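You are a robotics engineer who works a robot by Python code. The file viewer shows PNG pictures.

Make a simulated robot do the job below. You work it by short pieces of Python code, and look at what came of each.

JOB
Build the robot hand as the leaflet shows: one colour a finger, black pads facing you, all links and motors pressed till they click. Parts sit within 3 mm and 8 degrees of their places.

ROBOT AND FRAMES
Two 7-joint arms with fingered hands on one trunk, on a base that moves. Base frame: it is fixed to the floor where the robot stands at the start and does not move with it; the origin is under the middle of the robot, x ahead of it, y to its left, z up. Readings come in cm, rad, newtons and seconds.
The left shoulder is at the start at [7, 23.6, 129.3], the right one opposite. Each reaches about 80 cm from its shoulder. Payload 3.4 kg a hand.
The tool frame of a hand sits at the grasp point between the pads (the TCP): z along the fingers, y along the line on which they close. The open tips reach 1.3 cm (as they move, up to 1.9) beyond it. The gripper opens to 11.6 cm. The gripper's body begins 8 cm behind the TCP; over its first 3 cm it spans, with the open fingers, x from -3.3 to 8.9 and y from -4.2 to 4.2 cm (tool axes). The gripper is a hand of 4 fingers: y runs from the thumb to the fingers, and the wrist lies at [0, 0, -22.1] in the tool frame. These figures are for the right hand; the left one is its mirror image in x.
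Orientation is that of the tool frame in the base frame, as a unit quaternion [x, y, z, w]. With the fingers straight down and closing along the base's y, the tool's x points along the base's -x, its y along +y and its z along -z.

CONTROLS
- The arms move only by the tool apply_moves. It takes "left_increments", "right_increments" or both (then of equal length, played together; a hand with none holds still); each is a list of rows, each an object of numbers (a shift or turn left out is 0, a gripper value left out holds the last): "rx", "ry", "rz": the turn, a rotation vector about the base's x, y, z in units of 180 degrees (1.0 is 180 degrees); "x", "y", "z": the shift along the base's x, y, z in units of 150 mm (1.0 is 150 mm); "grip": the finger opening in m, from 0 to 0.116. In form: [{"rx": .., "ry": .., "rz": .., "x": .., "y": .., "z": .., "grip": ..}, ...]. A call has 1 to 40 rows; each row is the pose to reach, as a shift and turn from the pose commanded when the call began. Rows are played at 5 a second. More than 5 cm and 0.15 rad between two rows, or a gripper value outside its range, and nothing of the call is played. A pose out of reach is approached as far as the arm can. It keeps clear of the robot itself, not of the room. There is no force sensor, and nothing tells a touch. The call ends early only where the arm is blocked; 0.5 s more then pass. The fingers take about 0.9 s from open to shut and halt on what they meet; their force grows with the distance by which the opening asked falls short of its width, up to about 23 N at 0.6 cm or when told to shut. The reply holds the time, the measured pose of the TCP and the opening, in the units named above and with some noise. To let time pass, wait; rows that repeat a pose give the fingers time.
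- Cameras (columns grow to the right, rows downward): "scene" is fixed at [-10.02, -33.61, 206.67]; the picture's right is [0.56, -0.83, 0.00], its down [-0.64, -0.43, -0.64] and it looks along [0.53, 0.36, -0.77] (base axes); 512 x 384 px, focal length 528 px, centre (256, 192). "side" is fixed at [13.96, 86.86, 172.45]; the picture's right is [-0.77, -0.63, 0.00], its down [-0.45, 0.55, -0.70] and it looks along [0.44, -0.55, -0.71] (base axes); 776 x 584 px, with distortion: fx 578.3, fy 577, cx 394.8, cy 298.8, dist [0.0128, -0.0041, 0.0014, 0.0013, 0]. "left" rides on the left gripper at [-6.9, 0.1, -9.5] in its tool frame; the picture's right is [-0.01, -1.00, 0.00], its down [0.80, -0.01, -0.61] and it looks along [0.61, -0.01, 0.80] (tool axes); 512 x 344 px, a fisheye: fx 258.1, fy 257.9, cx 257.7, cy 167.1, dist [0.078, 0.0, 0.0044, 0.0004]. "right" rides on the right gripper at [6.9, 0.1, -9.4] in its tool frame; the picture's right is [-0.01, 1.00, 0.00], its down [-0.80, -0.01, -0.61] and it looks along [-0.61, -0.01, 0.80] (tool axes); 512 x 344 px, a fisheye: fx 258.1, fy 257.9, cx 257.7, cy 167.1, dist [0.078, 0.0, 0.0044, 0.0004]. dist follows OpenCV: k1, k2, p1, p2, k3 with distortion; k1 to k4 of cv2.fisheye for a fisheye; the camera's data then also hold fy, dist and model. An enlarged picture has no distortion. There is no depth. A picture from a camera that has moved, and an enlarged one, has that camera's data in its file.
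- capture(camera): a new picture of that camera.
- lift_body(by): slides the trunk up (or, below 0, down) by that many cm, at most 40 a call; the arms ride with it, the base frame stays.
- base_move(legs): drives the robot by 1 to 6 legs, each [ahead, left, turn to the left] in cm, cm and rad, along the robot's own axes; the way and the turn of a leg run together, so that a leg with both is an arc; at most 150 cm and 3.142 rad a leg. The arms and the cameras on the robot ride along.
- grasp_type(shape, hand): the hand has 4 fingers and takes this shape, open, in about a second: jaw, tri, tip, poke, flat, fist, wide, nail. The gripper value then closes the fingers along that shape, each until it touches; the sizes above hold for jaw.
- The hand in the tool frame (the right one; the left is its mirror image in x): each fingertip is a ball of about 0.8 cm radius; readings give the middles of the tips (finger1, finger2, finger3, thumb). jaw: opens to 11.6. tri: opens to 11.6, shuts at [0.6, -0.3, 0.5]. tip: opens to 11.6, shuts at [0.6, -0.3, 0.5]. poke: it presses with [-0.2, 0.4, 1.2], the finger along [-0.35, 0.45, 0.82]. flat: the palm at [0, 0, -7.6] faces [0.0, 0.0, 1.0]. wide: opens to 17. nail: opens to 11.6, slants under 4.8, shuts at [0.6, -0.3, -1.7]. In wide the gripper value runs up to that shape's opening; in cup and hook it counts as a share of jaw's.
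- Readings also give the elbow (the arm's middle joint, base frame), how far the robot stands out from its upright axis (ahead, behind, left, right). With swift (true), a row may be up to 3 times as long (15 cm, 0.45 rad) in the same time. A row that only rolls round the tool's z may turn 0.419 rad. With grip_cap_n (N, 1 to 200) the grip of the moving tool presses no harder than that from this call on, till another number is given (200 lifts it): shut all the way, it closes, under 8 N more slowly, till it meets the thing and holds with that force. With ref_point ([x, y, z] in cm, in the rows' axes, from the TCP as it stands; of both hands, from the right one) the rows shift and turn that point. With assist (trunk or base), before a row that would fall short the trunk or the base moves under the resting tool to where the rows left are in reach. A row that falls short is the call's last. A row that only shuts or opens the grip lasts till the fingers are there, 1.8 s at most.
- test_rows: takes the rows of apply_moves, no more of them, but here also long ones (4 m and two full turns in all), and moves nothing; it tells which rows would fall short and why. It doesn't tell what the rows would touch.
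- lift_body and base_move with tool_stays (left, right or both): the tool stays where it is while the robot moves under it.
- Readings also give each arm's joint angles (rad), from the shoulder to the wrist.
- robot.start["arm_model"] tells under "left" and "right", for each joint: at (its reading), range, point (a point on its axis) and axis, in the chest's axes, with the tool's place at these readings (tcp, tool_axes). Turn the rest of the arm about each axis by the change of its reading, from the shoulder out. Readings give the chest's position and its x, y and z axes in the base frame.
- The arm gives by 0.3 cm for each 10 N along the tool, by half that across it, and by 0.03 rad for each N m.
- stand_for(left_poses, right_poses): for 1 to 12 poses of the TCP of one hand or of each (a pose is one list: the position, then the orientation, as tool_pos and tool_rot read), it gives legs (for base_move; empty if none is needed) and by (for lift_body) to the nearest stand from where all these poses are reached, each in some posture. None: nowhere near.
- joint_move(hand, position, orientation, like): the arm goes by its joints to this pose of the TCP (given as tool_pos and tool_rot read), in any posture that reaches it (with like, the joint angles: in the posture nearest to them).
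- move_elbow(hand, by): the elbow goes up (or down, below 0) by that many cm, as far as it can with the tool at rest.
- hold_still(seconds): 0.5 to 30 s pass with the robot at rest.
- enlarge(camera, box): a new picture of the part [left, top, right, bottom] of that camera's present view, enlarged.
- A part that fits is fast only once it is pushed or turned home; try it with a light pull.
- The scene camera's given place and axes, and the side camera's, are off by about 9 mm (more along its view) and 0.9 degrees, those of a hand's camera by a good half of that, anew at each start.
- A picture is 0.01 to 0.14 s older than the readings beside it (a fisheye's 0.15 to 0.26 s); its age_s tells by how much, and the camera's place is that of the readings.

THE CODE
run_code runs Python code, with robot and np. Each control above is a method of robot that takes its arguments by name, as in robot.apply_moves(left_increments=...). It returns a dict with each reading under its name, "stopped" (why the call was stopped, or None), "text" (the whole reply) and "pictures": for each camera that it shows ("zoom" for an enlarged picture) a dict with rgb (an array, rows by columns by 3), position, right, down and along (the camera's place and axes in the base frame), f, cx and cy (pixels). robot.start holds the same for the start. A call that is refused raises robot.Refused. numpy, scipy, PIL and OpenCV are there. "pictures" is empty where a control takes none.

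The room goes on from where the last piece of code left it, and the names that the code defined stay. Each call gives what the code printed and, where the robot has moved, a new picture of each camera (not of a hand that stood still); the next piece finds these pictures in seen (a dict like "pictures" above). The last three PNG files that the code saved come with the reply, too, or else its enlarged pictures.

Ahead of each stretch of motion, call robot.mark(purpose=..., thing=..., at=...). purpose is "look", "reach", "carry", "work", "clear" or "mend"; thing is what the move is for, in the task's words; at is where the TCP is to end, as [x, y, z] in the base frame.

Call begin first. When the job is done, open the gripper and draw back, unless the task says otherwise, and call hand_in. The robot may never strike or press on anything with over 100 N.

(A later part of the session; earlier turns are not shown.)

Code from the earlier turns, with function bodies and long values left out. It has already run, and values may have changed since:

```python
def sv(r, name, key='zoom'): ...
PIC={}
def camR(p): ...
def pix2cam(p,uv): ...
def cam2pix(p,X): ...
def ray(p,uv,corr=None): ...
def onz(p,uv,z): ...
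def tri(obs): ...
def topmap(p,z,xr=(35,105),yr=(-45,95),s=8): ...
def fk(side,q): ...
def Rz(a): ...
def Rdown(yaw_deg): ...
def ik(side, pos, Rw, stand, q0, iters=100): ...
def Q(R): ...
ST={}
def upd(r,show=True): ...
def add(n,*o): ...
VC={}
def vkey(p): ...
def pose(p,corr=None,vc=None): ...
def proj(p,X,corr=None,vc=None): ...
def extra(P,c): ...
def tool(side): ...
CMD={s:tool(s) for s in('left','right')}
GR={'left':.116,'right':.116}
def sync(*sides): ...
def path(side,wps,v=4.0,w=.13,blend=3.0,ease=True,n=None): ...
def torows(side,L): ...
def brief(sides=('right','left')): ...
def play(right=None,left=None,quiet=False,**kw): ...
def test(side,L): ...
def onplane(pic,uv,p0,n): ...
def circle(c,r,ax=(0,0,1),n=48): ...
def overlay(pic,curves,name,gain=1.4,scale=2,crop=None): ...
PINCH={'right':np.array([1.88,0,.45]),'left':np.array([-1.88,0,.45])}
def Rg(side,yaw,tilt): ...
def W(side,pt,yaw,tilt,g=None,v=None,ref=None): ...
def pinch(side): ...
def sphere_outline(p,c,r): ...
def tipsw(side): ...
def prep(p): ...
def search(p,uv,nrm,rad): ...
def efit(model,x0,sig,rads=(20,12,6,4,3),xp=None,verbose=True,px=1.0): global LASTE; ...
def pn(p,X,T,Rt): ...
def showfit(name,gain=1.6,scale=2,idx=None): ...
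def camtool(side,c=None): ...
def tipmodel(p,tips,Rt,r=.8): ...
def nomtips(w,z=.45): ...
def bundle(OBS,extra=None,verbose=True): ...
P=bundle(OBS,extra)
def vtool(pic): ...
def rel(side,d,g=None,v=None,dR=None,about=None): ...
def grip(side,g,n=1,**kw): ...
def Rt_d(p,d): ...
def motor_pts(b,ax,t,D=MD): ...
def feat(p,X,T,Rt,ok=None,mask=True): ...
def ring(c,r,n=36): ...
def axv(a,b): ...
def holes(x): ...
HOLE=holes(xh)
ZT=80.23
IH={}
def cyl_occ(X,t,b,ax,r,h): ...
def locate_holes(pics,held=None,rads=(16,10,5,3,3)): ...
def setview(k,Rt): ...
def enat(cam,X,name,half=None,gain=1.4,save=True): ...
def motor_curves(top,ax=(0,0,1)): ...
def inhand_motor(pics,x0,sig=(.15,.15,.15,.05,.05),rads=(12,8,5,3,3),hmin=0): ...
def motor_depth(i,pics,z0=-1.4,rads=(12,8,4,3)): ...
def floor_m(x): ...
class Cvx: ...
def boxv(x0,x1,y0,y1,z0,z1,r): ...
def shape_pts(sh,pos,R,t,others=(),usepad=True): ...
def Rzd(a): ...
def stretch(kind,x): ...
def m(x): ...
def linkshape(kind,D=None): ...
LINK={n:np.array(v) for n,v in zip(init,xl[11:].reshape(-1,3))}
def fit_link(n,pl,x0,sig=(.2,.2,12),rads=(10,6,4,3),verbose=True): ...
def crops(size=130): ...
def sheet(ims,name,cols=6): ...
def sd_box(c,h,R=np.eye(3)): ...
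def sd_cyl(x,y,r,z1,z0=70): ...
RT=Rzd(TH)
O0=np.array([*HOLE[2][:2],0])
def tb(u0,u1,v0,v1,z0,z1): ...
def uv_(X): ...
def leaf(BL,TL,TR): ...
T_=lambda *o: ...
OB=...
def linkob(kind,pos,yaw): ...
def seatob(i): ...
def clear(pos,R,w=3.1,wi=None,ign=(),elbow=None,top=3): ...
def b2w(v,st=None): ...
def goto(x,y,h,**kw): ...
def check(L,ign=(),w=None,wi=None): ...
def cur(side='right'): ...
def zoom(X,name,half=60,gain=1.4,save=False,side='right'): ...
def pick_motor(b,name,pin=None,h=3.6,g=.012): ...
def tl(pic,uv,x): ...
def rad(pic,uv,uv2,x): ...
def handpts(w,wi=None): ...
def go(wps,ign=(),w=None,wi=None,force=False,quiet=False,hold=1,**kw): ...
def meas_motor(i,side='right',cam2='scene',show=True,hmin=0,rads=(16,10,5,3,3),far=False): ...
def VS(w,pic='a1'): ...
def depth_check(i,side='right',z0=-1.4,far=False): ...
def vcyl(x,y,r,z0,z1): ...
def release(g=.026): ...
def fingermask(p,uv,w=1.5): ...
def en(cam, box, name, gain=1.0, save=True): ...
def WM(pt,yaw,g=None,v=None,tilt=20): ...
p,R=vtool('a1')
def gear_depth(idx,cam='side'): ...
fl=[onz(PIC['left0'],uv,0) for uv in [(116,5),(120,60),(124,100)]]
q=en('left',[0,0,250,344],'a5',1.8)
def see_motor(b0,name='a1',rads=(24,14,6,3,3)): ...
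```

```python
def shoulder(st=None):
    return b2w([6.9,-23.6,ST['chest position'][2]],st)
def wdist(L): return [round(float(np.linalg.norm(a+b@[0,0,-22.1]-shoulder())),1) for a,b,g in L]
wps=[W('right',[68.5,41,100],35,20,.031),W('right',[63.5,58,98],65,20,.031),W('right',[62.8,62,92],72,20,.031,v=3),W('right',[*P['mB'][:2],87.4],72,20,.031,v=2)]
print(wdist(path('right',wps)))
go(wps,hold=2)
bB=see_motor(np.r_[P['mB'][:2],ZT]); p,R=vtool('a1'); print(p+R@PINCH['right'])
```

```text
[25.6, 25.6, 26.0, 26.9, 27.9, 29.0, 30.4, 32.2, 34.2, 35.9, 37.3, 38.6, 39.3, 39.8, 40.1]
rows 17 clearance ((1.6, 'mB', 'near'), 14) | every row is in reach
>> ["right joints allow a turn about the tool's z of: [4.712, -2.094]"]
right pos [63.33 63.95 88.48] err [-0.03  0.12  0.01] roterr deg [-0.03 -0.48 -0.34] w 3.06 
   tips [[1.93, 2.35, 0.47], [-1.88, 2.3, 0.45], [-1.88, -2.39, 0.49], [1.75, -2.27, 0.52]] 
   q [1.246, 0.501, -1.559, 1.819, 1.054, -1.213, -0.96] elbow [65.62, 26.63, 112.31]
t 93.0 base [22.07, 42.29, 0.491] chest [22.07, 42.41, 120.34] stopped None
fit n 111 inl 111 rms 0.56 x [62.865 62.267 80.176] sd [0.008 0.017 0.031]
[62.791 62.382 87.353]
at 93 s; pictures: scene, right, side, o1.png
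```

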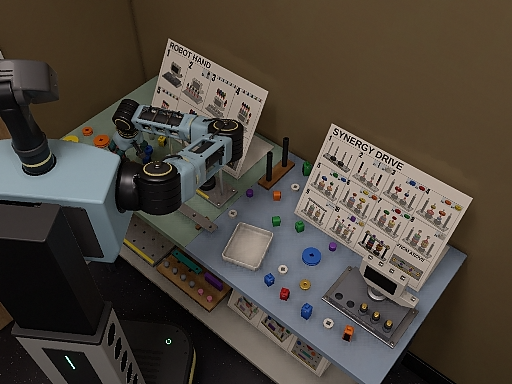

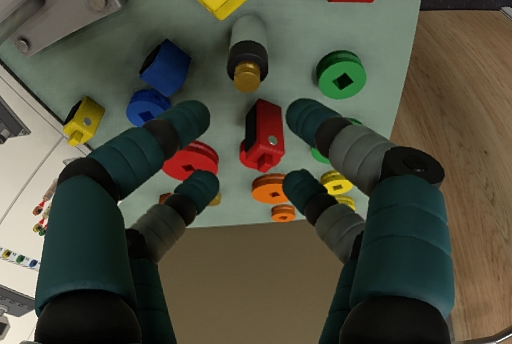

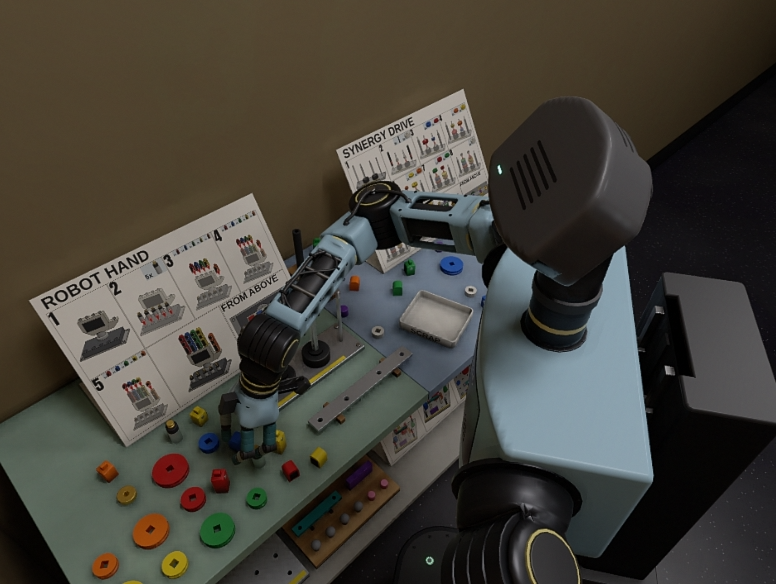

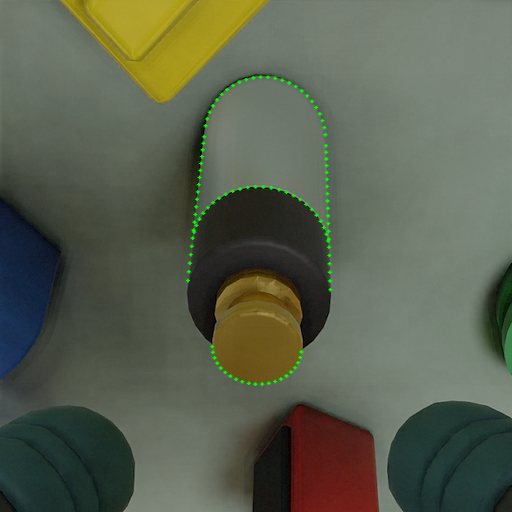

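```python
def pick_motor(b,name,h=3.75,g=.008):
    pin=PINCH['right']; p,R=vtool('a1'); d=b+[0,0,h]-(p+R@pin); print('move',d)
    go([rel('right',[d[0],d[1],d[2]*.3]),rel('right',d)],ign=[name],v=1.4,hold=0,quiet=True)
    grip('right',g,1,quiet=True); print('width',ST['right_width'],ST['right_fingertips'])
    OB.pop(name,None); ax=R.T@[0,0,1.]
    en('right',[185,25,325,175],'a1',save=False)
    b,a2=inhand_motor(['a1'],(pin-ax*h,ax),rads=(16,10,5,3,3)); showfit('o1',scale=1)
    print('grip pt',b+h*a2,'axis',R@a2); c=b+h*a2; c[1]=.07; IH['right']=(c-h*ax,ax)
    return .9<ST['right_width']<1.8
def heldclear(L,r=1.0,H=5.1):
    b,ax=IH['right']; out=[]
    for a,R,g in L:
        X=a+(b+ax*np.linspace(.5,H-.5,6)[:,None])@R.T
        out.append(min((round(float((f(X)-r).min()),2),k) for k,f in OB.items() if k not in('table','block')))
    return min(out)
zoom(np.array([*LINK['Rprox'][:2],83]),'Rp1',50); zoom(np.array([*LINK['Btip'][:2],81.5]),'Bt1',45); zoom(np.array([*LINK['Ymid'][:2],82]),'Ym1',45)
assert pick_motor(bB,'mB')
robot.mark(purpose='carry',thing='motor 4',at=[60,-18.2,86.5])
tgt=HOLE[1]+[0,0,.55]
wps=[rel('right',[0,0,7],v=2.5),WM([64,57,96],65),WM([69,42,98],40),WM([71,25,98],15),WM([64,3,91],-15),WM(tgt+[-.3,3,2.2],-35),WM(tgt+[0,0,1.0],-35,v=2),WM(tgt,-35,v=1)]
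L=path('right',wps); print(wdist(L),heldclear(L))
go(wps,w=1.5,wi=0,hold=2)
e=meas_motor(1,cam2='scene')
```

```text
move [ 0.074 -0.115 -3.428]
rows 4 clearance ((1.76, 'Btip', 'near'), 3) | every row is in reach
>> ["right joints allow a turn about the tool's z of: [4.712, -2.269]"]
>> ["right joints allow a turn about the tool's z of: [4.712, -2.269]"]
width 1.57 [[1.85, 1.31, 0.5], [-1.85, 0.65, 0.1], [-1.91, -0.32, 0.06], [1.85, -1.44, 0.39]]
fit n 78 inl 76 rms 0.49 x [-0.092 -0.018  0.045  0.013  0.021] sd [0.018 0.007 0.037 0.003 0.008]
grip pt [ 1.785 -0.016  0.496] axis [-0.006  0.024  1.   ]
[40.8, 40.1, 39.4, 37.9, 36.1, 34.5, 32.6, 30.9, 29.6, 28.6, 27.4, 26.4, 25.9, 25.8, 25.6, 24.8, 24.4, 24.6, 25.3, 26.4, 27.9, 29.8, 32.0, 34.4, 36.9, 39.5, 41.4, 42.5, 42.6] (1.61, 'seat2')
rows 31 clearance ((1.09, 'palm', 'idle'), 27) | every row is in reach
>> ["right joints allow a turn about the tool's z of: [5.934, -1.571]"]
right pos [ 59.77 -18.07  88.33] err [-0.13  0.17 -0.15] roterr deg [ 0.12 -0.07 -0.02] w 1.46 
   tips [[1.82, 1.27, 0.29], [-1.88, 0.59, 0.19], [-1.96, -0.51, 0.2], [1.88, -1.63, 0.39]] 
   q [-0.745, 0.38, 1.468, 1.705, 0.831, -1.515, -1.595] elbow [31.03, 5.75, 102.0]
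t 104.0 base [22.07, 42.29, 0.491] chest [21.91, 42.02, 120.22] stopped None
fit n 91 inl 91 rms 0.3 x [-0.141 -0.195  0.098 -0.051  0.028] sd [0.018 0.007 0.037 0.003 0.006]
fit n 144 inl 143 rms 0.69 x [ 0.001 -0.001 -0.002  0.044 -0.02  -0.073] sd [0.001 0.001 0.001 0.026 0.022 0.034]
bottom-hole [-0.077  0.017  0.337] axis [-0.01  -0.061  0.998] grip pt [ 1.695 -0.124  0.735] vis-reading [-0.007 -0.124 -0.023] vis-cmd [-0.141  0.048 -0.176]
at 104 s; pictures: scene, right, side, o1.png
```

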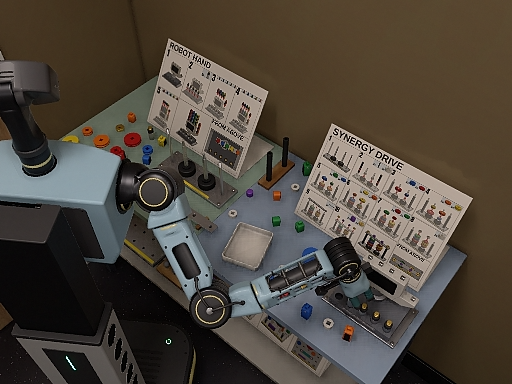

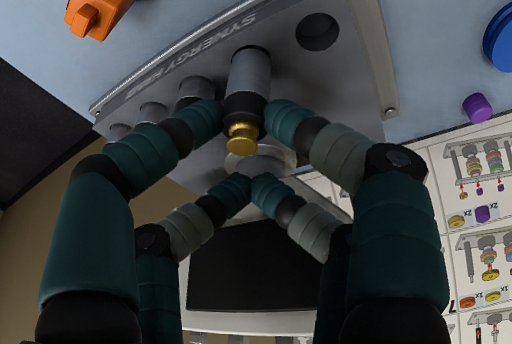

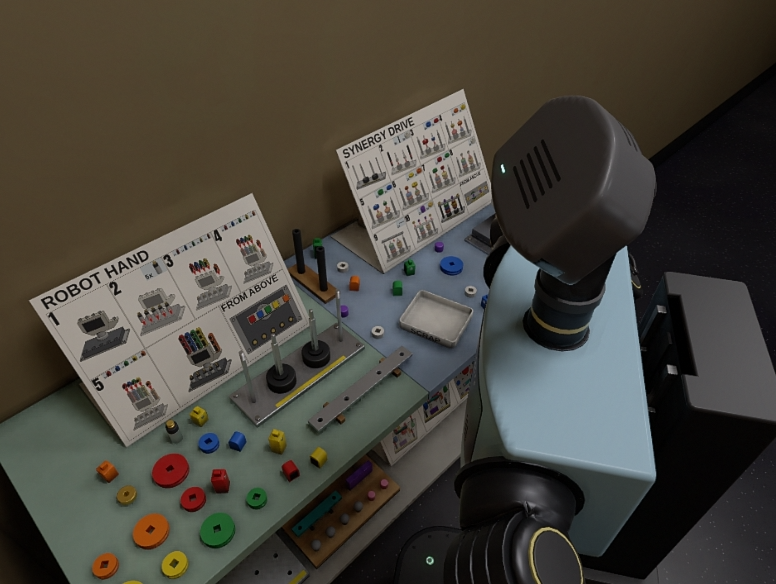

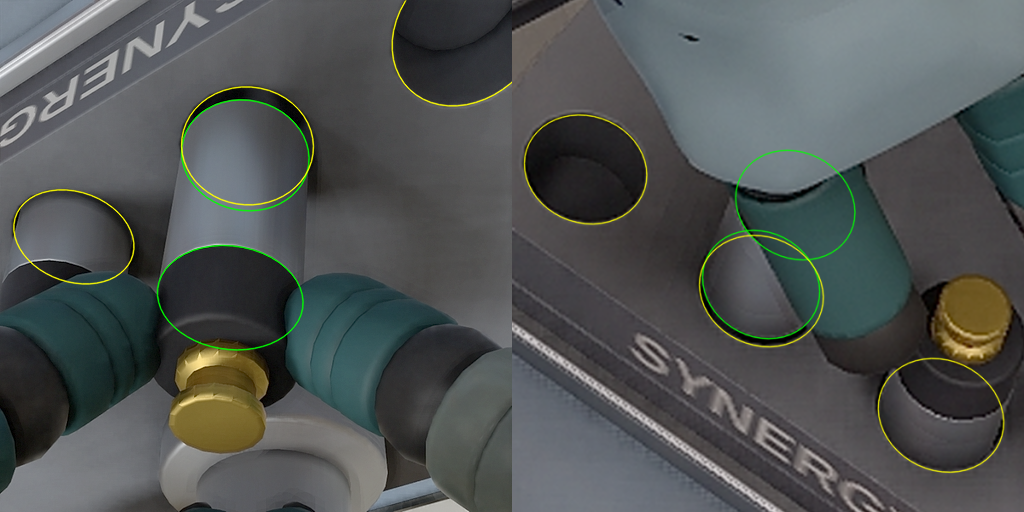

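```python
go([VS(WM(HOLE[1]+[0,0,.18],-35))],w=1.5,wi=0,n=2,hold=2)
e=meas_motor(1,cam2='scene')
```

```text
rows 4 clearance ((1.15, 'palm', 'idle'), 0) | every row is in reach
>> ["right joints allow a turn about the tool's z of: [6.109, -1.571]"]
right pos [ 59.78 -17.86  88.27] err [-0.25  0.1  -0.09] roterr deg [-0.23 -0.06 -0.27] w 1.33 
   tips [[2.01, 1.36, 0.28], [-1.91, 0.69, 0.21], [-1.96, -0.51, 0.2], [1.93, -1.61, 0.49]] 
   q [-0.749, 0.351, 1.433, 1.77, 0.764, -1.482, -1.562] elbow [30.38, 6.19, 102.01]
t 105.0 base [22.07, 42.29, 0.491] chest [21.91, 42.02, 120.22] stopped None
fit n 93 inl 93 rms 0.41 x [-0.009  0.056  0.055  0.007  0.   ] sd [0.018 0.007 0.037 0.003 0.006]
fit n 150 inl 148 rms 0.71 x [ 0.001 -0.001 -0.002  0.093 -0.03  -0.119] sd [0.001 0.001 0.001 0.026 0.022 0.032]
bottom-hole [0.122 0.029 0.108] axis [0.003 0.011 1.   ] grip pt [ 1.686 -0.068  0.79 ] vis-reading [ 0.185 -0.005 -0.102] vis-cmd [-0.064  0.095 -0.193]
at 105 s; pictures: scene, right, side, o1.png
```

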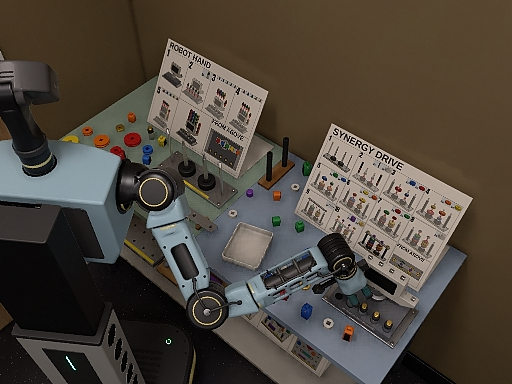

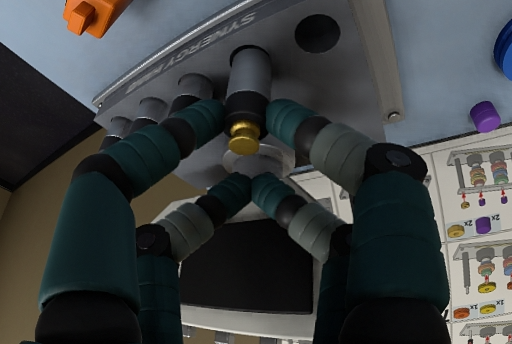

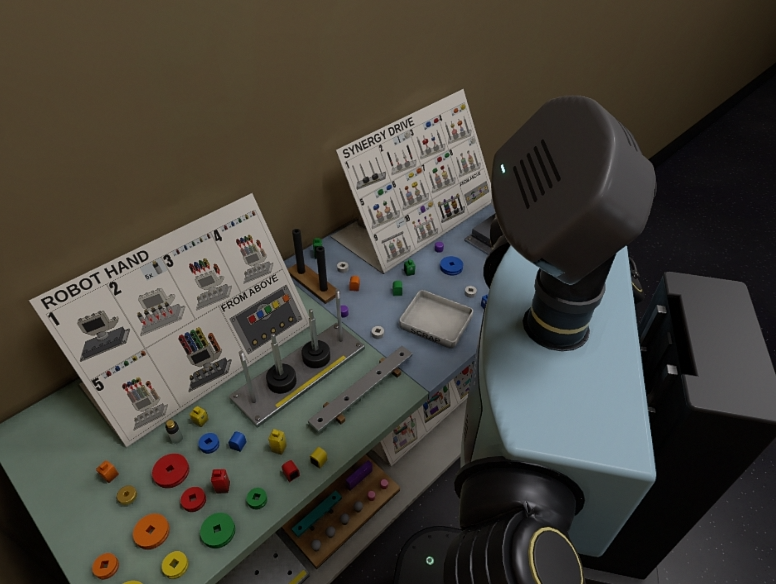

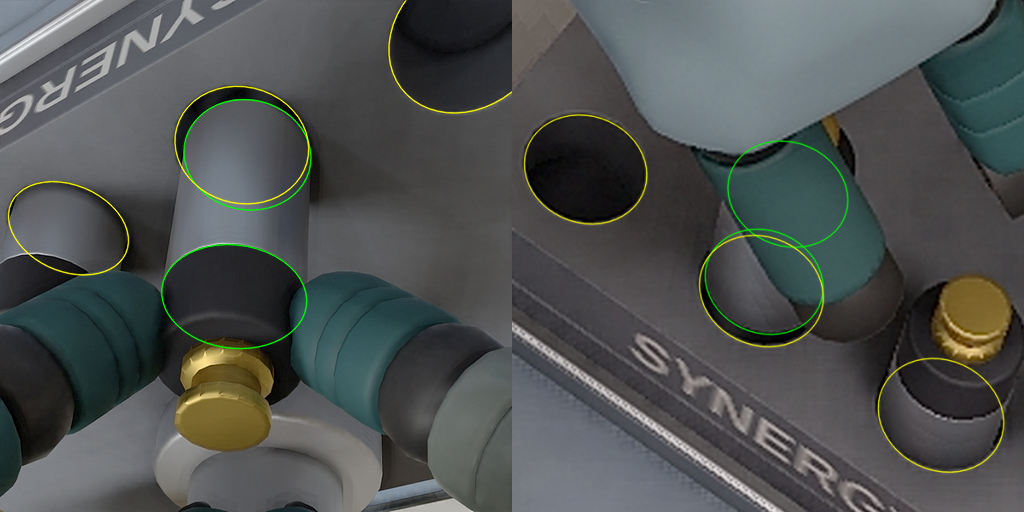

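```python
robot.mark(purpose='work',thing='motor 4',at=[59.8,-17.9,86.5])
FREE=vtool('a1')[0]-CMD['right'][0]
p,R=CMD['right']; g=GR['right']; d=np.array([-e[0],-e[1],0])
play(right=[(p+d,R,g),(p+d+[0,0,-.15],R,g),(p+d+[0,0,-.5],R,g),(p+d+[0,0,-.9],R,g),(p+d+[0,0,-.9],R,g)],quiet=True)
e=meas_motor(1,cam2='scene',hmin=1.0)
```

```text
>> ["right joints allow a turn about the tool's z of: [6.109, -1.571]"]
fit n 58 inl 58 rms 0.32 x [ 0.007  0.005 -0.016 -0.005 -0.013] sd [0.021 0.007 0.054 0.006 0.033]
fit n 108 inl 105 rms 0.68 x [ 0.    -0.    -0.001  0.05  -0.105  0.105] sd [0.001 0.001 0.001 0.029 0.022 0.043]
bottom-hole [-0.028 -0.068 -0.615] axis [-0.009  0.017  1.   ] grip pt [ 1.693 -0.063  0.774] vis-reading [-0.06  -0.121  0.132] vis-cmd [-0.126  0.038 -0.028]
at 106 s; pictures: scene, right, side, o1.png
```

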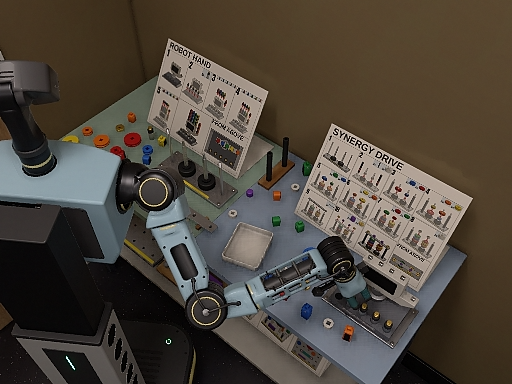

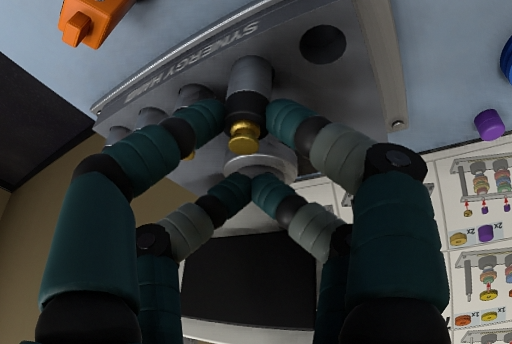

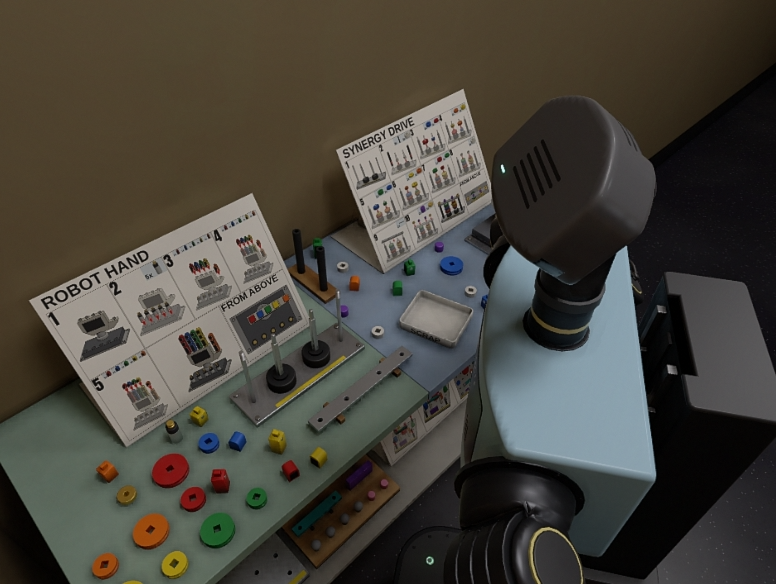

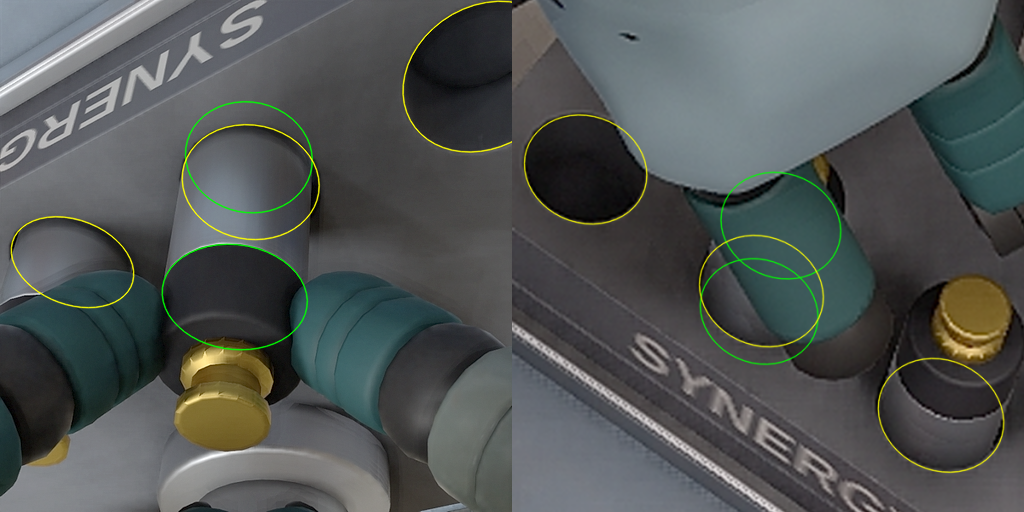

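```python
FREE=np.array([-.1,.06,-.12])
L=path('right',[rel('right',[0.0,0.03,-1.8],0.0)],v=.45,ease=False)
play(right=L+L[-1:],quiet=True)
z,dz=depth_check(1)
```

```text
>> ["right joints allow a turn about the tool's z of: [6.109, -1.571]"]
fit n 89 inl 89 rms 0.53 x [ 0.    -0.    -0.     0.068 -0.148 -0.055] sd [0.001 0.001 0.001 0.033 0.023 0.046]
fit n 35 inl 35 rms 0.18 x [ 0.003  0.002 -1.361  0.003  0.002] sd [0.016 0.017 0.019 0.006 0.005]
depth -1.361 pinch above bottom [-0.381  0.398  3.325] give 0.64
at 108 s; pictures: scene, right, side, o1.png
```

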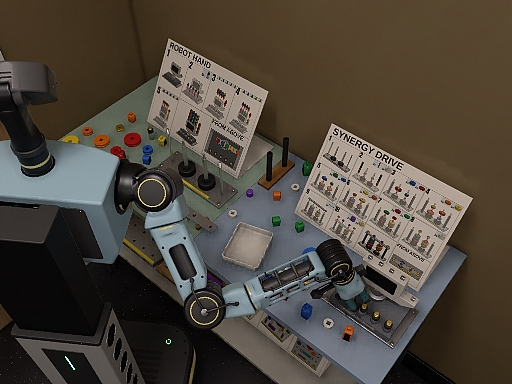

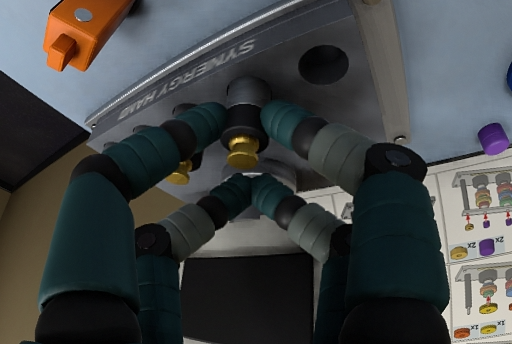

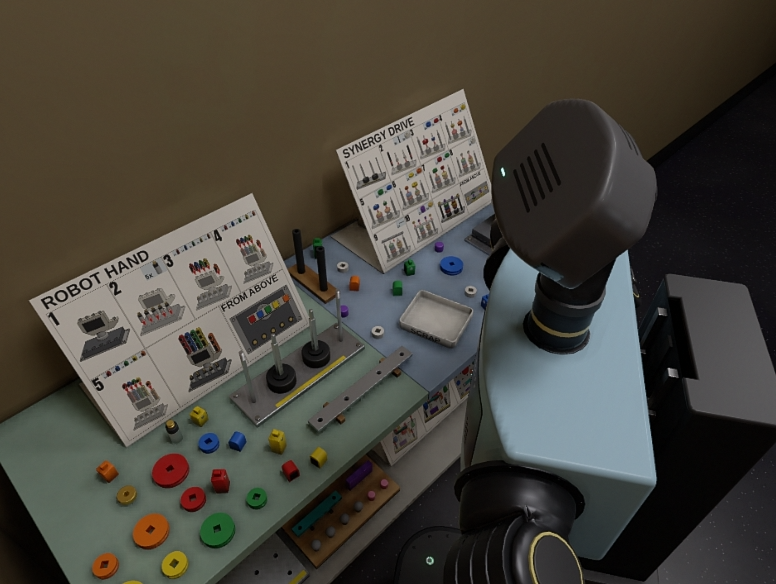

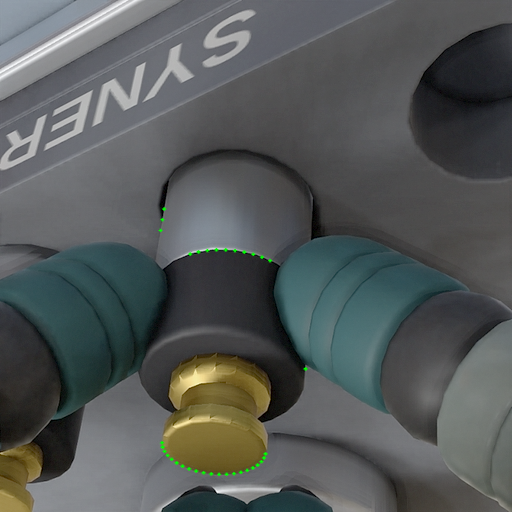

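```python
L=path('right',[rel('right',[0.1,-0.1,dz+.27])],n=3,ease=False)
play(right=L+L[-1:],quiet=True)
z,dz=depth_check(1)
```

```text
>> ["right joints allow a turn about the tool's z of: [6.109, -1.571]"]
fit n 92 inl 92 rms 0.47 x [ 0.     0.    -0.     0.043 -0.152 -0.186] sd [0.001 0.001 0.001 0.029 0.022 0.041]
fit n 35 inl 35 rms 0.17 x [ 0.002  0.001 -1.358  0.001  0.001] sd [0.016 0.017 0.02  0.006 0.005]
depth -1.358 pinch above bottom [-0.417  0.396  3.398] give -0.20
at 109 s; pictures: scene, side, o1.png
```

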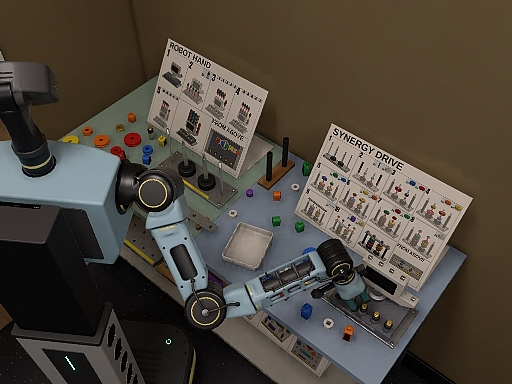

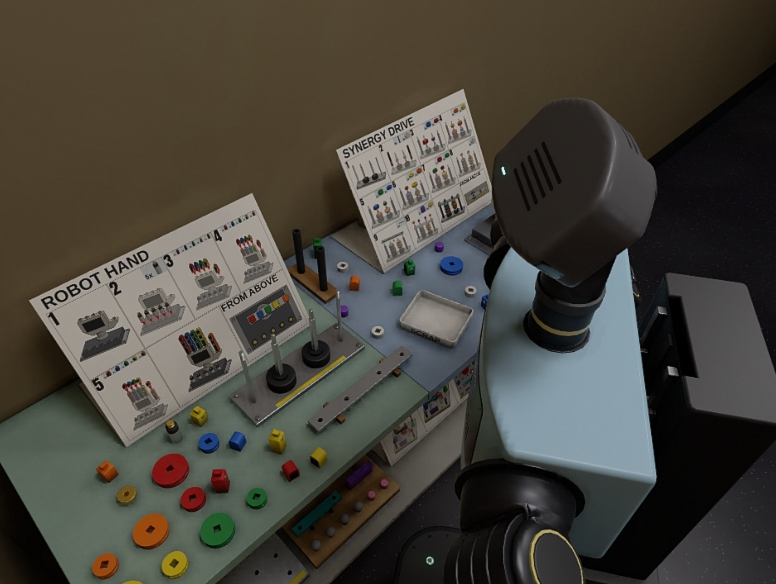

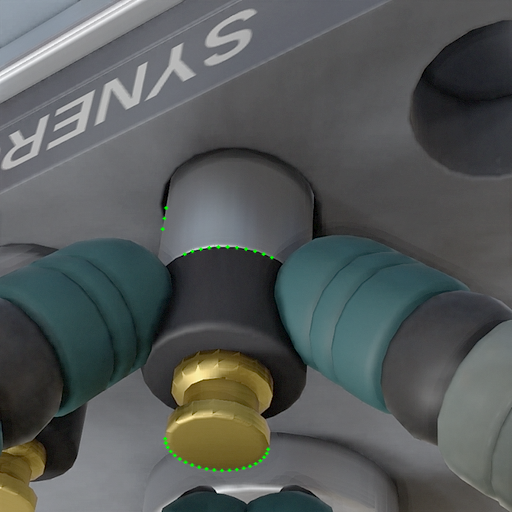

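```python
FILLED=[1,2,3,4]; seatob(1)
CMD['right']=(CMD['right'][0]+FREE,CMD['right'][1]); FREE=np.zeros(3)
robot.mark(purpose='clear',thing='motor 4',at=[60,-17.5,89.5])
release(.025)
robot.mark(purpose='reach',thing='motor 5',at=[79,69.8,85])
wps=[rel('right',[0,0.15,3.5],g=.025,v=1.8),W('right',[63,0,95],-15,20,.031),W('right',[71.5,24,100.5],15,20,.031)]
print(wdist(path('right',wps)))
go(wps,ign=['seat1','seat2'],hold=0)
```

```text
>> ["right joints allow a turn about the tool's z of: [6.109, -1.571]"]
[41.7, 41.1, 39.6, 37.1, 34.7, 32.5, 30.5, 28.7, 27.2, 26.1, 25.4, 25.2, 25.4, 26.1, 26.7]
rows 15 clearance ((0.98, 'palm', 'idle'), 0) | every row is in reach
>> ["right joints allow a turn about the tool's z of: [4.014, -2.094]"]
right pos [ 73.17  24.47 101.63] err [0.11 0.05 0.06] roterr deg [-0.35 -0.13 -0.37] w 3.08 
   tips [[1.88, 2.35, 0.55], [-1.86, 2.29, 0.49], [-1.85, -2.27, 0.37], [1.82, -2.35, 0.55]] 
   q [-0.572, 1.14, 0.824, 2.393, 1.22, -1.71, -0.883] elbow [48.65, 0.29, 110.93]
t 113.9 base [22.07, 42.29, 0.491] chest [22.05, 42.12, 120.05] stopped None
at 114 s; pictures: scene, right, side
```

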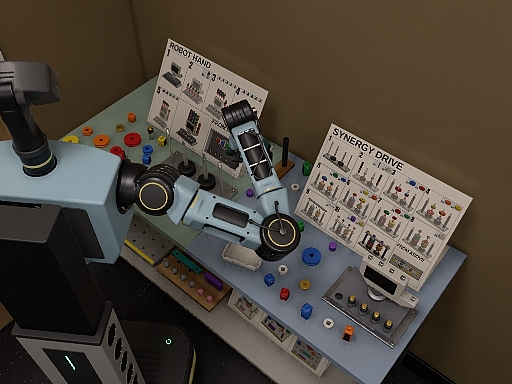

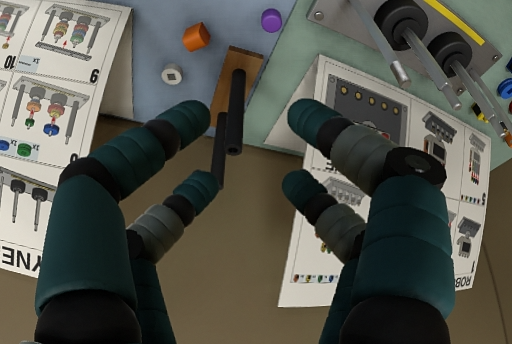

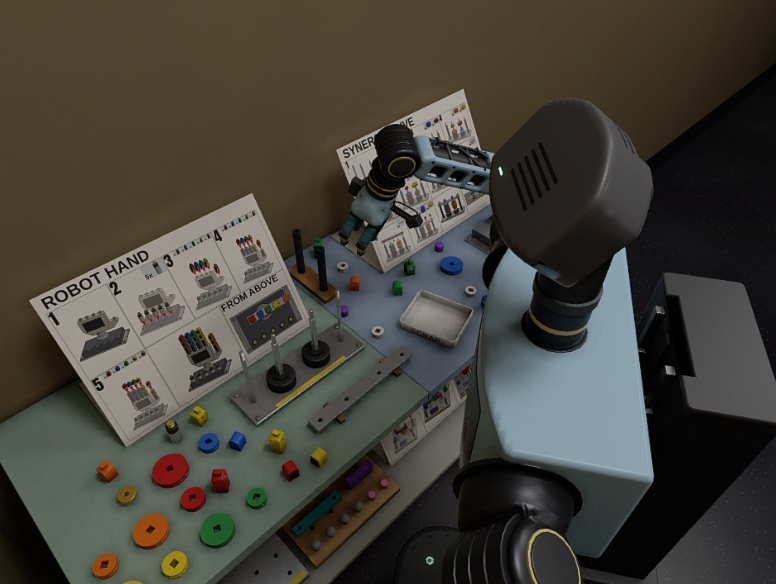

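```python
for yaw in (30,40,50,60):
    print(yaw,[clear(*W('right',[*P['mA'][:2],z],yaw,20)[:2],ign=['mA'],top=1) for z in(83.8,87,92,96)])
wps=[W('right',[74,50,100.5],35,20,.031),W('right',[77,67,97],42,20,.031)]
go(wps,hold=0)
```

```text
30 [[(1.14, 'Ymid', 'near')], [(2.98, 'leafH', 'idle')], [(5.4, 'leafH', 'idle')], [(7.33, 'leafH', 'idle')]]
40 [[(1.44, 'Ymid', 'near')], [(3.04, 'leafH', 'idle')], [(5.46, 'leafH', 'idle')], [(7.4, 'leafH', 'idle')]]
50 [[(1.67, 'leafH', 'idle')], [(3.22, 'leafH', 'idle')], [(5.14, 'pole2', 'cam')], [(7.58, 'leafH', 'idle')]]
60 [[(1.78, 'disc1', 'near')], [(3.0, 'pole2', 'cam')], [(4.69, 'pole2', 'cam')], [(7.62, 'pole2', 'cam')]]
rows 13 clearance ((2.65, 'pole2', 'near'), 8) | every row is in reach
>> ['right hand out of reach, approached as far as the arm can: row 10 (row 10: joint 1, 2 at its end (1 is at the shoulder); short by 1.4 cm and 0.0 rad)', "right joints allow a turn about the tool's z of: [3.491, -2.269]"]
right pos [ 76.48  57.83 100.33] err [ -1.72 -10.25   2.26] roterr deg [-0.27 -0.06 -4.14] w 3.09 
   tips [[1.88, 2.35, 0.55], [-1.86, 2.29, 0.49], [-1.85, -2.27, 0.37], [1.82, -2.35, 0.55]] 
   q [-1.154, 2.562, 1.08, 1.714, 1.595, -1.07, -0.621] elbow [65.39, 23.89, 128.71]
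t 116.5 base [22.07, 42.29, 0.491] chest [22.08, 42.25, 120.21] stopped None
at 117 s; pictures: scene, right, side
```

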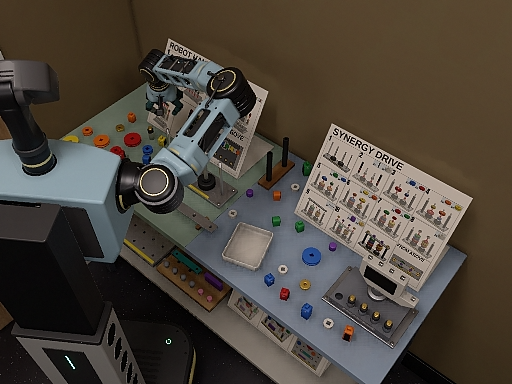

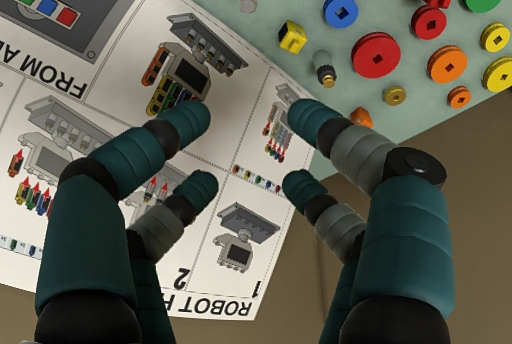

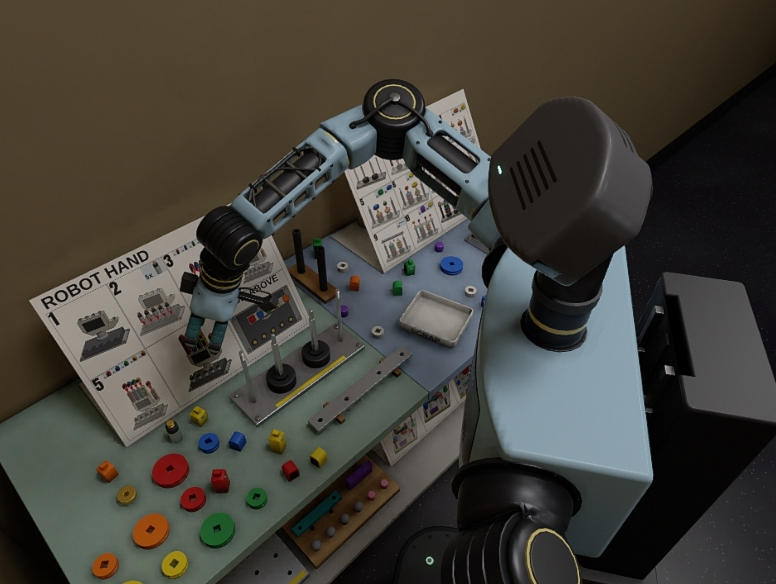

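```python
sync('right')
def stand(): 
    x,y,h=ST['robot x, y, heading']; return (x,y,h,ST['chest position'][2])
def fkw(q,st=None):
    st=st or stand(); B=Rz(st[2]);o=np.array([st[0]+.2,st[1]+.16,st[3]]); x,R,pts,_=fk('right',q); return B@x+o,B@R,B@pts[3]+o
q0=np.array(ST['right_joint angles']); print(fkw(q0)[0],tool('right')[0])
def jpath(q0,q1,n=13):
    for f in np.linspace(0,1,n):
        x,R,el=fkw(q0+(q1-q0)*f); print('  ',x.round(1),'tilt %.0f'%np.degrees(np.arccos(-R[2,2])),'elbow',el.round(0),clear(x,R,elbow=el,top=1))
w=W('right',[76,62,101],42,20); q1,err,el=ik('right',w[0],w[1],stand(),[1.4,.4,-1.5,1.5,1.1,-1.2,-.9]); print(q1,err,el); jpath(q0,q1)
w=W('right',[72,30,103],25,20); qa,err,el=ik('right',w[0],w[1],stand(),[-1.1,1.7,1.2,2.3,1.4,-1.4,-.8]); print(qa,err,el)
w=W('right',[75,52,103],38,20); q1,err,el=ik('right',w[0],w[1],stand(),[1.6,.8,-1.5,1.8,1.2,-1.3,-.9]); print(q1,err,el); jpath(qa,q1)
```

```text
[ 76.574  57.643 100.428] [ 76.48  57.83 100.33]
[ 1.512  0.465 -1.414  1.485  1.266 -1.447 -0.801] 0.0002625670796972601 [ 66.666  28.148 119.177]
   [ 76.6  57.6 100.4] tilt 20 elbow [ 66.  24. 129.] [(3.64, 'pole2', 'near')]
   [ 86.1  46.9 105.2] tilt 26 elbow [ 64.  18. 132.] [(4.09, 'leafH', 'idle')]
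   [ 91.3  35.4 108.8] tilt 30 elbow [ 61.  12. 132.] [(1.95, 'leafH', 'idle')]
   [ 93.   25.1 109.8] tilt 31 elbow [ 58.   8. 131.] [(3.73, 'wall', 'idle')]
   [ 92.4  17.9 107.6] tilt 28 elbow [ 56.   4. 128.] [(3.51, 'wall', 'idle')]
   [ 91.   15.1 103.2] tilt 23 elbow [ 55.   2. 123.] [(-0.13, 'leafS', 'idle')]
   [89.7 17.  98.1] tilt 19 elbow [ 55.   2. 119.] [(-0.31, 'leafS', 'idle')]
   [88.7 23.  94.1] tilt 19 elbow [ 57.   4. 114.] [(0.53, 'post2', 'idle')]
   [87.5 31.6 92.2] tilt 20 elbow [ 59.   7. 112.] [(-1.47, 'leafH', 'idle')]
   [85.7 41.2 92.8] tilt 22 elbow [ 62.  12. 111.] [(-1.26, 'leafH', 'idle')]
   [83.  50.3 95.1] tilt 21 elbow [ 65.  17. 112.] [(1.51, 'leafH', 'idle')]
   [80.  57.7 98.4] tilt 19 elbow [ 66.  23. 115.] [(5.0, 'pole2', 'near')]
   [ 77.2  63.1 102.1] tilt 20 elbow [ 67.  28. 119.] [(7.36, 'pole2', 'near')]
[-1.045  1.482  1.236  2.348  1.434 -1.484 -0.821] 0.0074885896579820884 [ 52.996   0.725 119.489]
[ 1.603  0.825 -1.468  1.858  1.363 -1.46  -0.706] 0.009317336839791504 [ 66.168  18.351 121.167]
   [ 73.5  30.7 104.1] tilt 20 elbow [ 53.   1. 119.] [(6.24, 'pole1', 'near')]
   [ 74.4  29.7 103.4] tilt 20 elbow [ 52.   0. 118.] [(5.98, 'pole1', 'near')]
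   [ 75.   29.6 102.6] tilt 20 elbow [ 52.   1. 116.] [(5.46, 'pole1', 'near')]
   [ 75.5  30.5 101.6] tilt 21 elbow [ 52.   1. 114.] [(4.73, 'pole1', 'near')]
   [ 75.8  32.4 100.8] tilt 23 elbow [ 53.   2. 112.] [(4.28, 'pole1', 'near')]
   [ 75.9  35.2 100.2] tilt 25 elbow [ 55.   4. 111.] [(3.44, 'pole1', 'near')]
   [ 75.7  38.6 100.1] tilt 27 elbow [ 56.   5. 110.] [(3.44, 'shaft2', 'near')]
   [ 75.4  42.3 100.3] tilt 27 elbow [ 58.   8. 110.] [(2.49, 'shaft2', 'near')]
   [ 74.9  45.8 100.7] tilt 27 elbow [ 61.  10. 110.] [(3.69, 'shaft1', 'near')]
   [ 74.4  48.9 101.4] tilt 25 elbow [ 63.  12. 112.] [(3.14, 'shaft1', 'near')]
   [ 74.3  51.3 102.1] tilt 23 elbow [ 64.  15. 114.] [(3.74, 'shaft1', 'near')]
   [ 74.8  52.7 102.9] tilt 20 elbow [ 66.  17. 117.] [(5.19, 'shaft1', 'near')]
   [ 76.3  53.  104.1] tilt 20 elbow [ 66.  18. 121.] [(5.95, 'pole2', 'near')]
at 117 s; pictures: none, as the robot has not moved
```

```python
robot.mark(purpose='mend',thing='arm posture for motor 5',at=[73.5,31,106])
go([W('right',[71.5,31,105],28,20,.031)],hold=0)
qa=np.array(ST['right_joint angles'])
w=W('right',[74.5,50,104],38,20); q1,err,el=ik('right',w[0],w[1],stand(),[1.6,.8,-1.5,1.8,1.2,-1.3,-.9]); print(q1,err,el); jpath(qa,q1)
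```

```text
rows 8 clearance ((2.91, 'pole2', 'near'), 0) | every row is in reach
>> ["right joints allow a turn about the tool's z of: [3.84, -2.094]"]
right pos [ 72.8  32.1 105.8] err [-0.12  0.34 -0.27] roterr deg [ 0.78 -0.23 -0.02] w 3.09 
   tips [[1.88, 2.35, 0.55], [-1.86, 2.29, 0.49], [-1.85, -2.27, 0.37], [1.82, -2.35, 0.55]] 
   q [-0.51, 1.485, 0.78, 2.354, 1.473, -1.539, -0.841] elbow [53.65, 1.48, 118.9]
t 118.8 base [22.07, 42.29, 0.491] chest [21.97, 42.1, 120.15] stopped None
[ 1.62   0.895 -1.452  1.924  1.391 -1.481 -0.713] 0.012387164953225248 [ 65.637  16.453 121.436]
   [ 72.8  31.9 105.9] tilt 21 elbow [ 54.   1. 119.] [(8.01, 'pole1', 'near')]
   [ 73.5  32.  105.3] tilt 21 elbow [ 54.   1. 117.] [(7.56, 'pole1', 'near')]
   [ 74.   32.7 104.6] tilt 22 elbow [ 54.   2. 116.] [(7.09, 'pole1', 'near')]
   [ 74.4  34.  104. ] tilt 22 elbow [ 55.   2. 114.] [(6.31, 'pole1', 'near')]
   [ 74.6  35.8 103.5] tilt 24 elbow [ 56.   3. 113.] [(5.61, 'pole1', 'near')]
   [ 74.7  38.1 103.2] tilt 25 elbow [ 57.   5. 113.] [(5.64, 'pole1', 'near')]
   [ 74.6  40.6 103.1] tilt 25 elbow [ 58.   6. 112.] [(5.02, 'shaft2', 'near')]
   [ 74.4  43.2 103.1] tilt 25 elbow [ 60.   8. 112.] [(4.89, 'shaft2', 'near')]
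   [ 74.2  45.7 103.3] tilt 25 elbow [ 62.  10. 113.] [(5.64, 'shaft2', 'near')]
   [ 74.   47.8 103.6] tilt 23 elbow [ 63.  12. 114.] [(5.55, 'shaft1', 'near')]
   [ 74.1  49.5 103.9] tilt 22 elbow [ 64.  13. 116.] [(5.68, 'shaft1', 'near')]
   [ 74.7  50.6 104.4] tilt 20 elbow [ 65.  15. 119.] [(6.39, 'shaft1', 'near')]
   [ 75.8  51.  105.1] tilt 20 elbow [ 66.  16. 121.] [(7.31, 'pole2', 'near')]
at 119 s; pictures: scene, right, side
```

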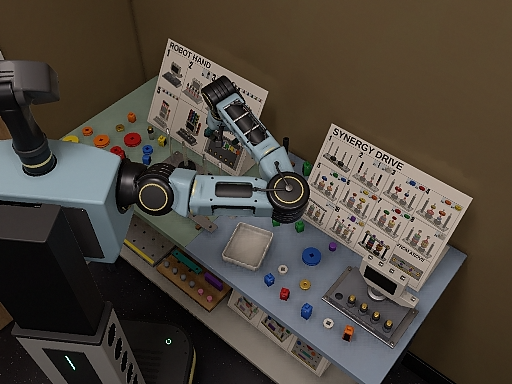

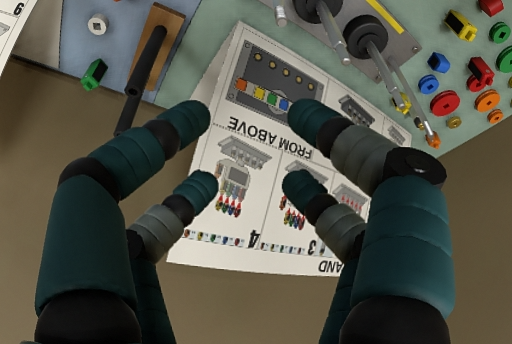

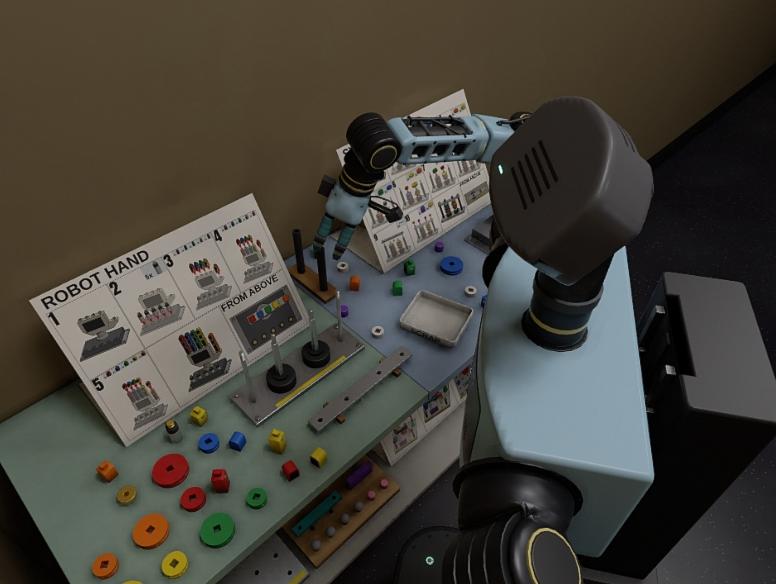

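```python
en('right',[45,20,175,150],'Gp1',save=False)
def jmove(w,like):
    r=upd(robot.joint_move(hand='right',position=[float(v) for v in w[0]],orientation=Q(w[1]),like=[float(v) for v in like]),False)
    CMD['right']=(w[0].copy(),w[1].copy()); brief(('right',)); return r
jmove(w,q1)
robot.mark(purpose='reach',thing='motor 5',at=[79,69.8,85])
go([W('right',[77,67,96],45,20,.031),W('right',[*P['mA'][:2],87.3],45,20,.031,v=2.2)],hold=2)
bA=see_motor(np.r_[P['mA'][:2],ZT]); p,R=vtool('a1'); print(p+R@PINCH['right'])
```

```text
right pos [ 75.87  51.03 105.01] err [ 0.1   0.04 -0.06] roterr deg [-0.21 -0.07  0.27] w 3.09 
   tips [[1.88, 2.35, 0.55], [-1.86, 2.29, 0.49], [-1.85, -2.27, 0.37], [1.82, -2.35, 0.55]] 
   q [1.587, 0.899, -1.407, 1.925, 1.377, -1.501, -0.724] elbow [65.6, 16.53, 120.69]
t 122.8 base [22.07, 42.29, 0.491] chest [22.02, 42.26, 120.07] stopped None
rows 12 clearance ((1.52, 'mA', 'near'), 9) | every row is in reach
>> ["right joints allow a turn about the tool's z of: [4.538, -2.094]"]
right pos [78.85 69.63 88.29] err [-0.09 -0.04 -0.08] roterr deg [-0.17 -0.02 -0.02] w 3.09 
   tips [[1.88, 2.35, 0.55], [-1.86, 2.29, 0.49], [-1.85, -2.27, 0.37], [1.82, -2.35, 0.55]] 
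   q [1.342, 0.178, -1.555, 1.016, 1.19, -1.14, -0.956] elbow [63.74, 35.64, 113.82]
t 125.4 base [22.07, 42.29, 0.491] chest [22.08, 42.33, 120.03] stopped None
fit n 107 inl 107 rms 0.56 x [77.822 68.708 80.187] sd [0.015 0.014 0.031]
[77.676 68.503 87.287]
at 125 s; pictures: scene, right, side, o1.png
```

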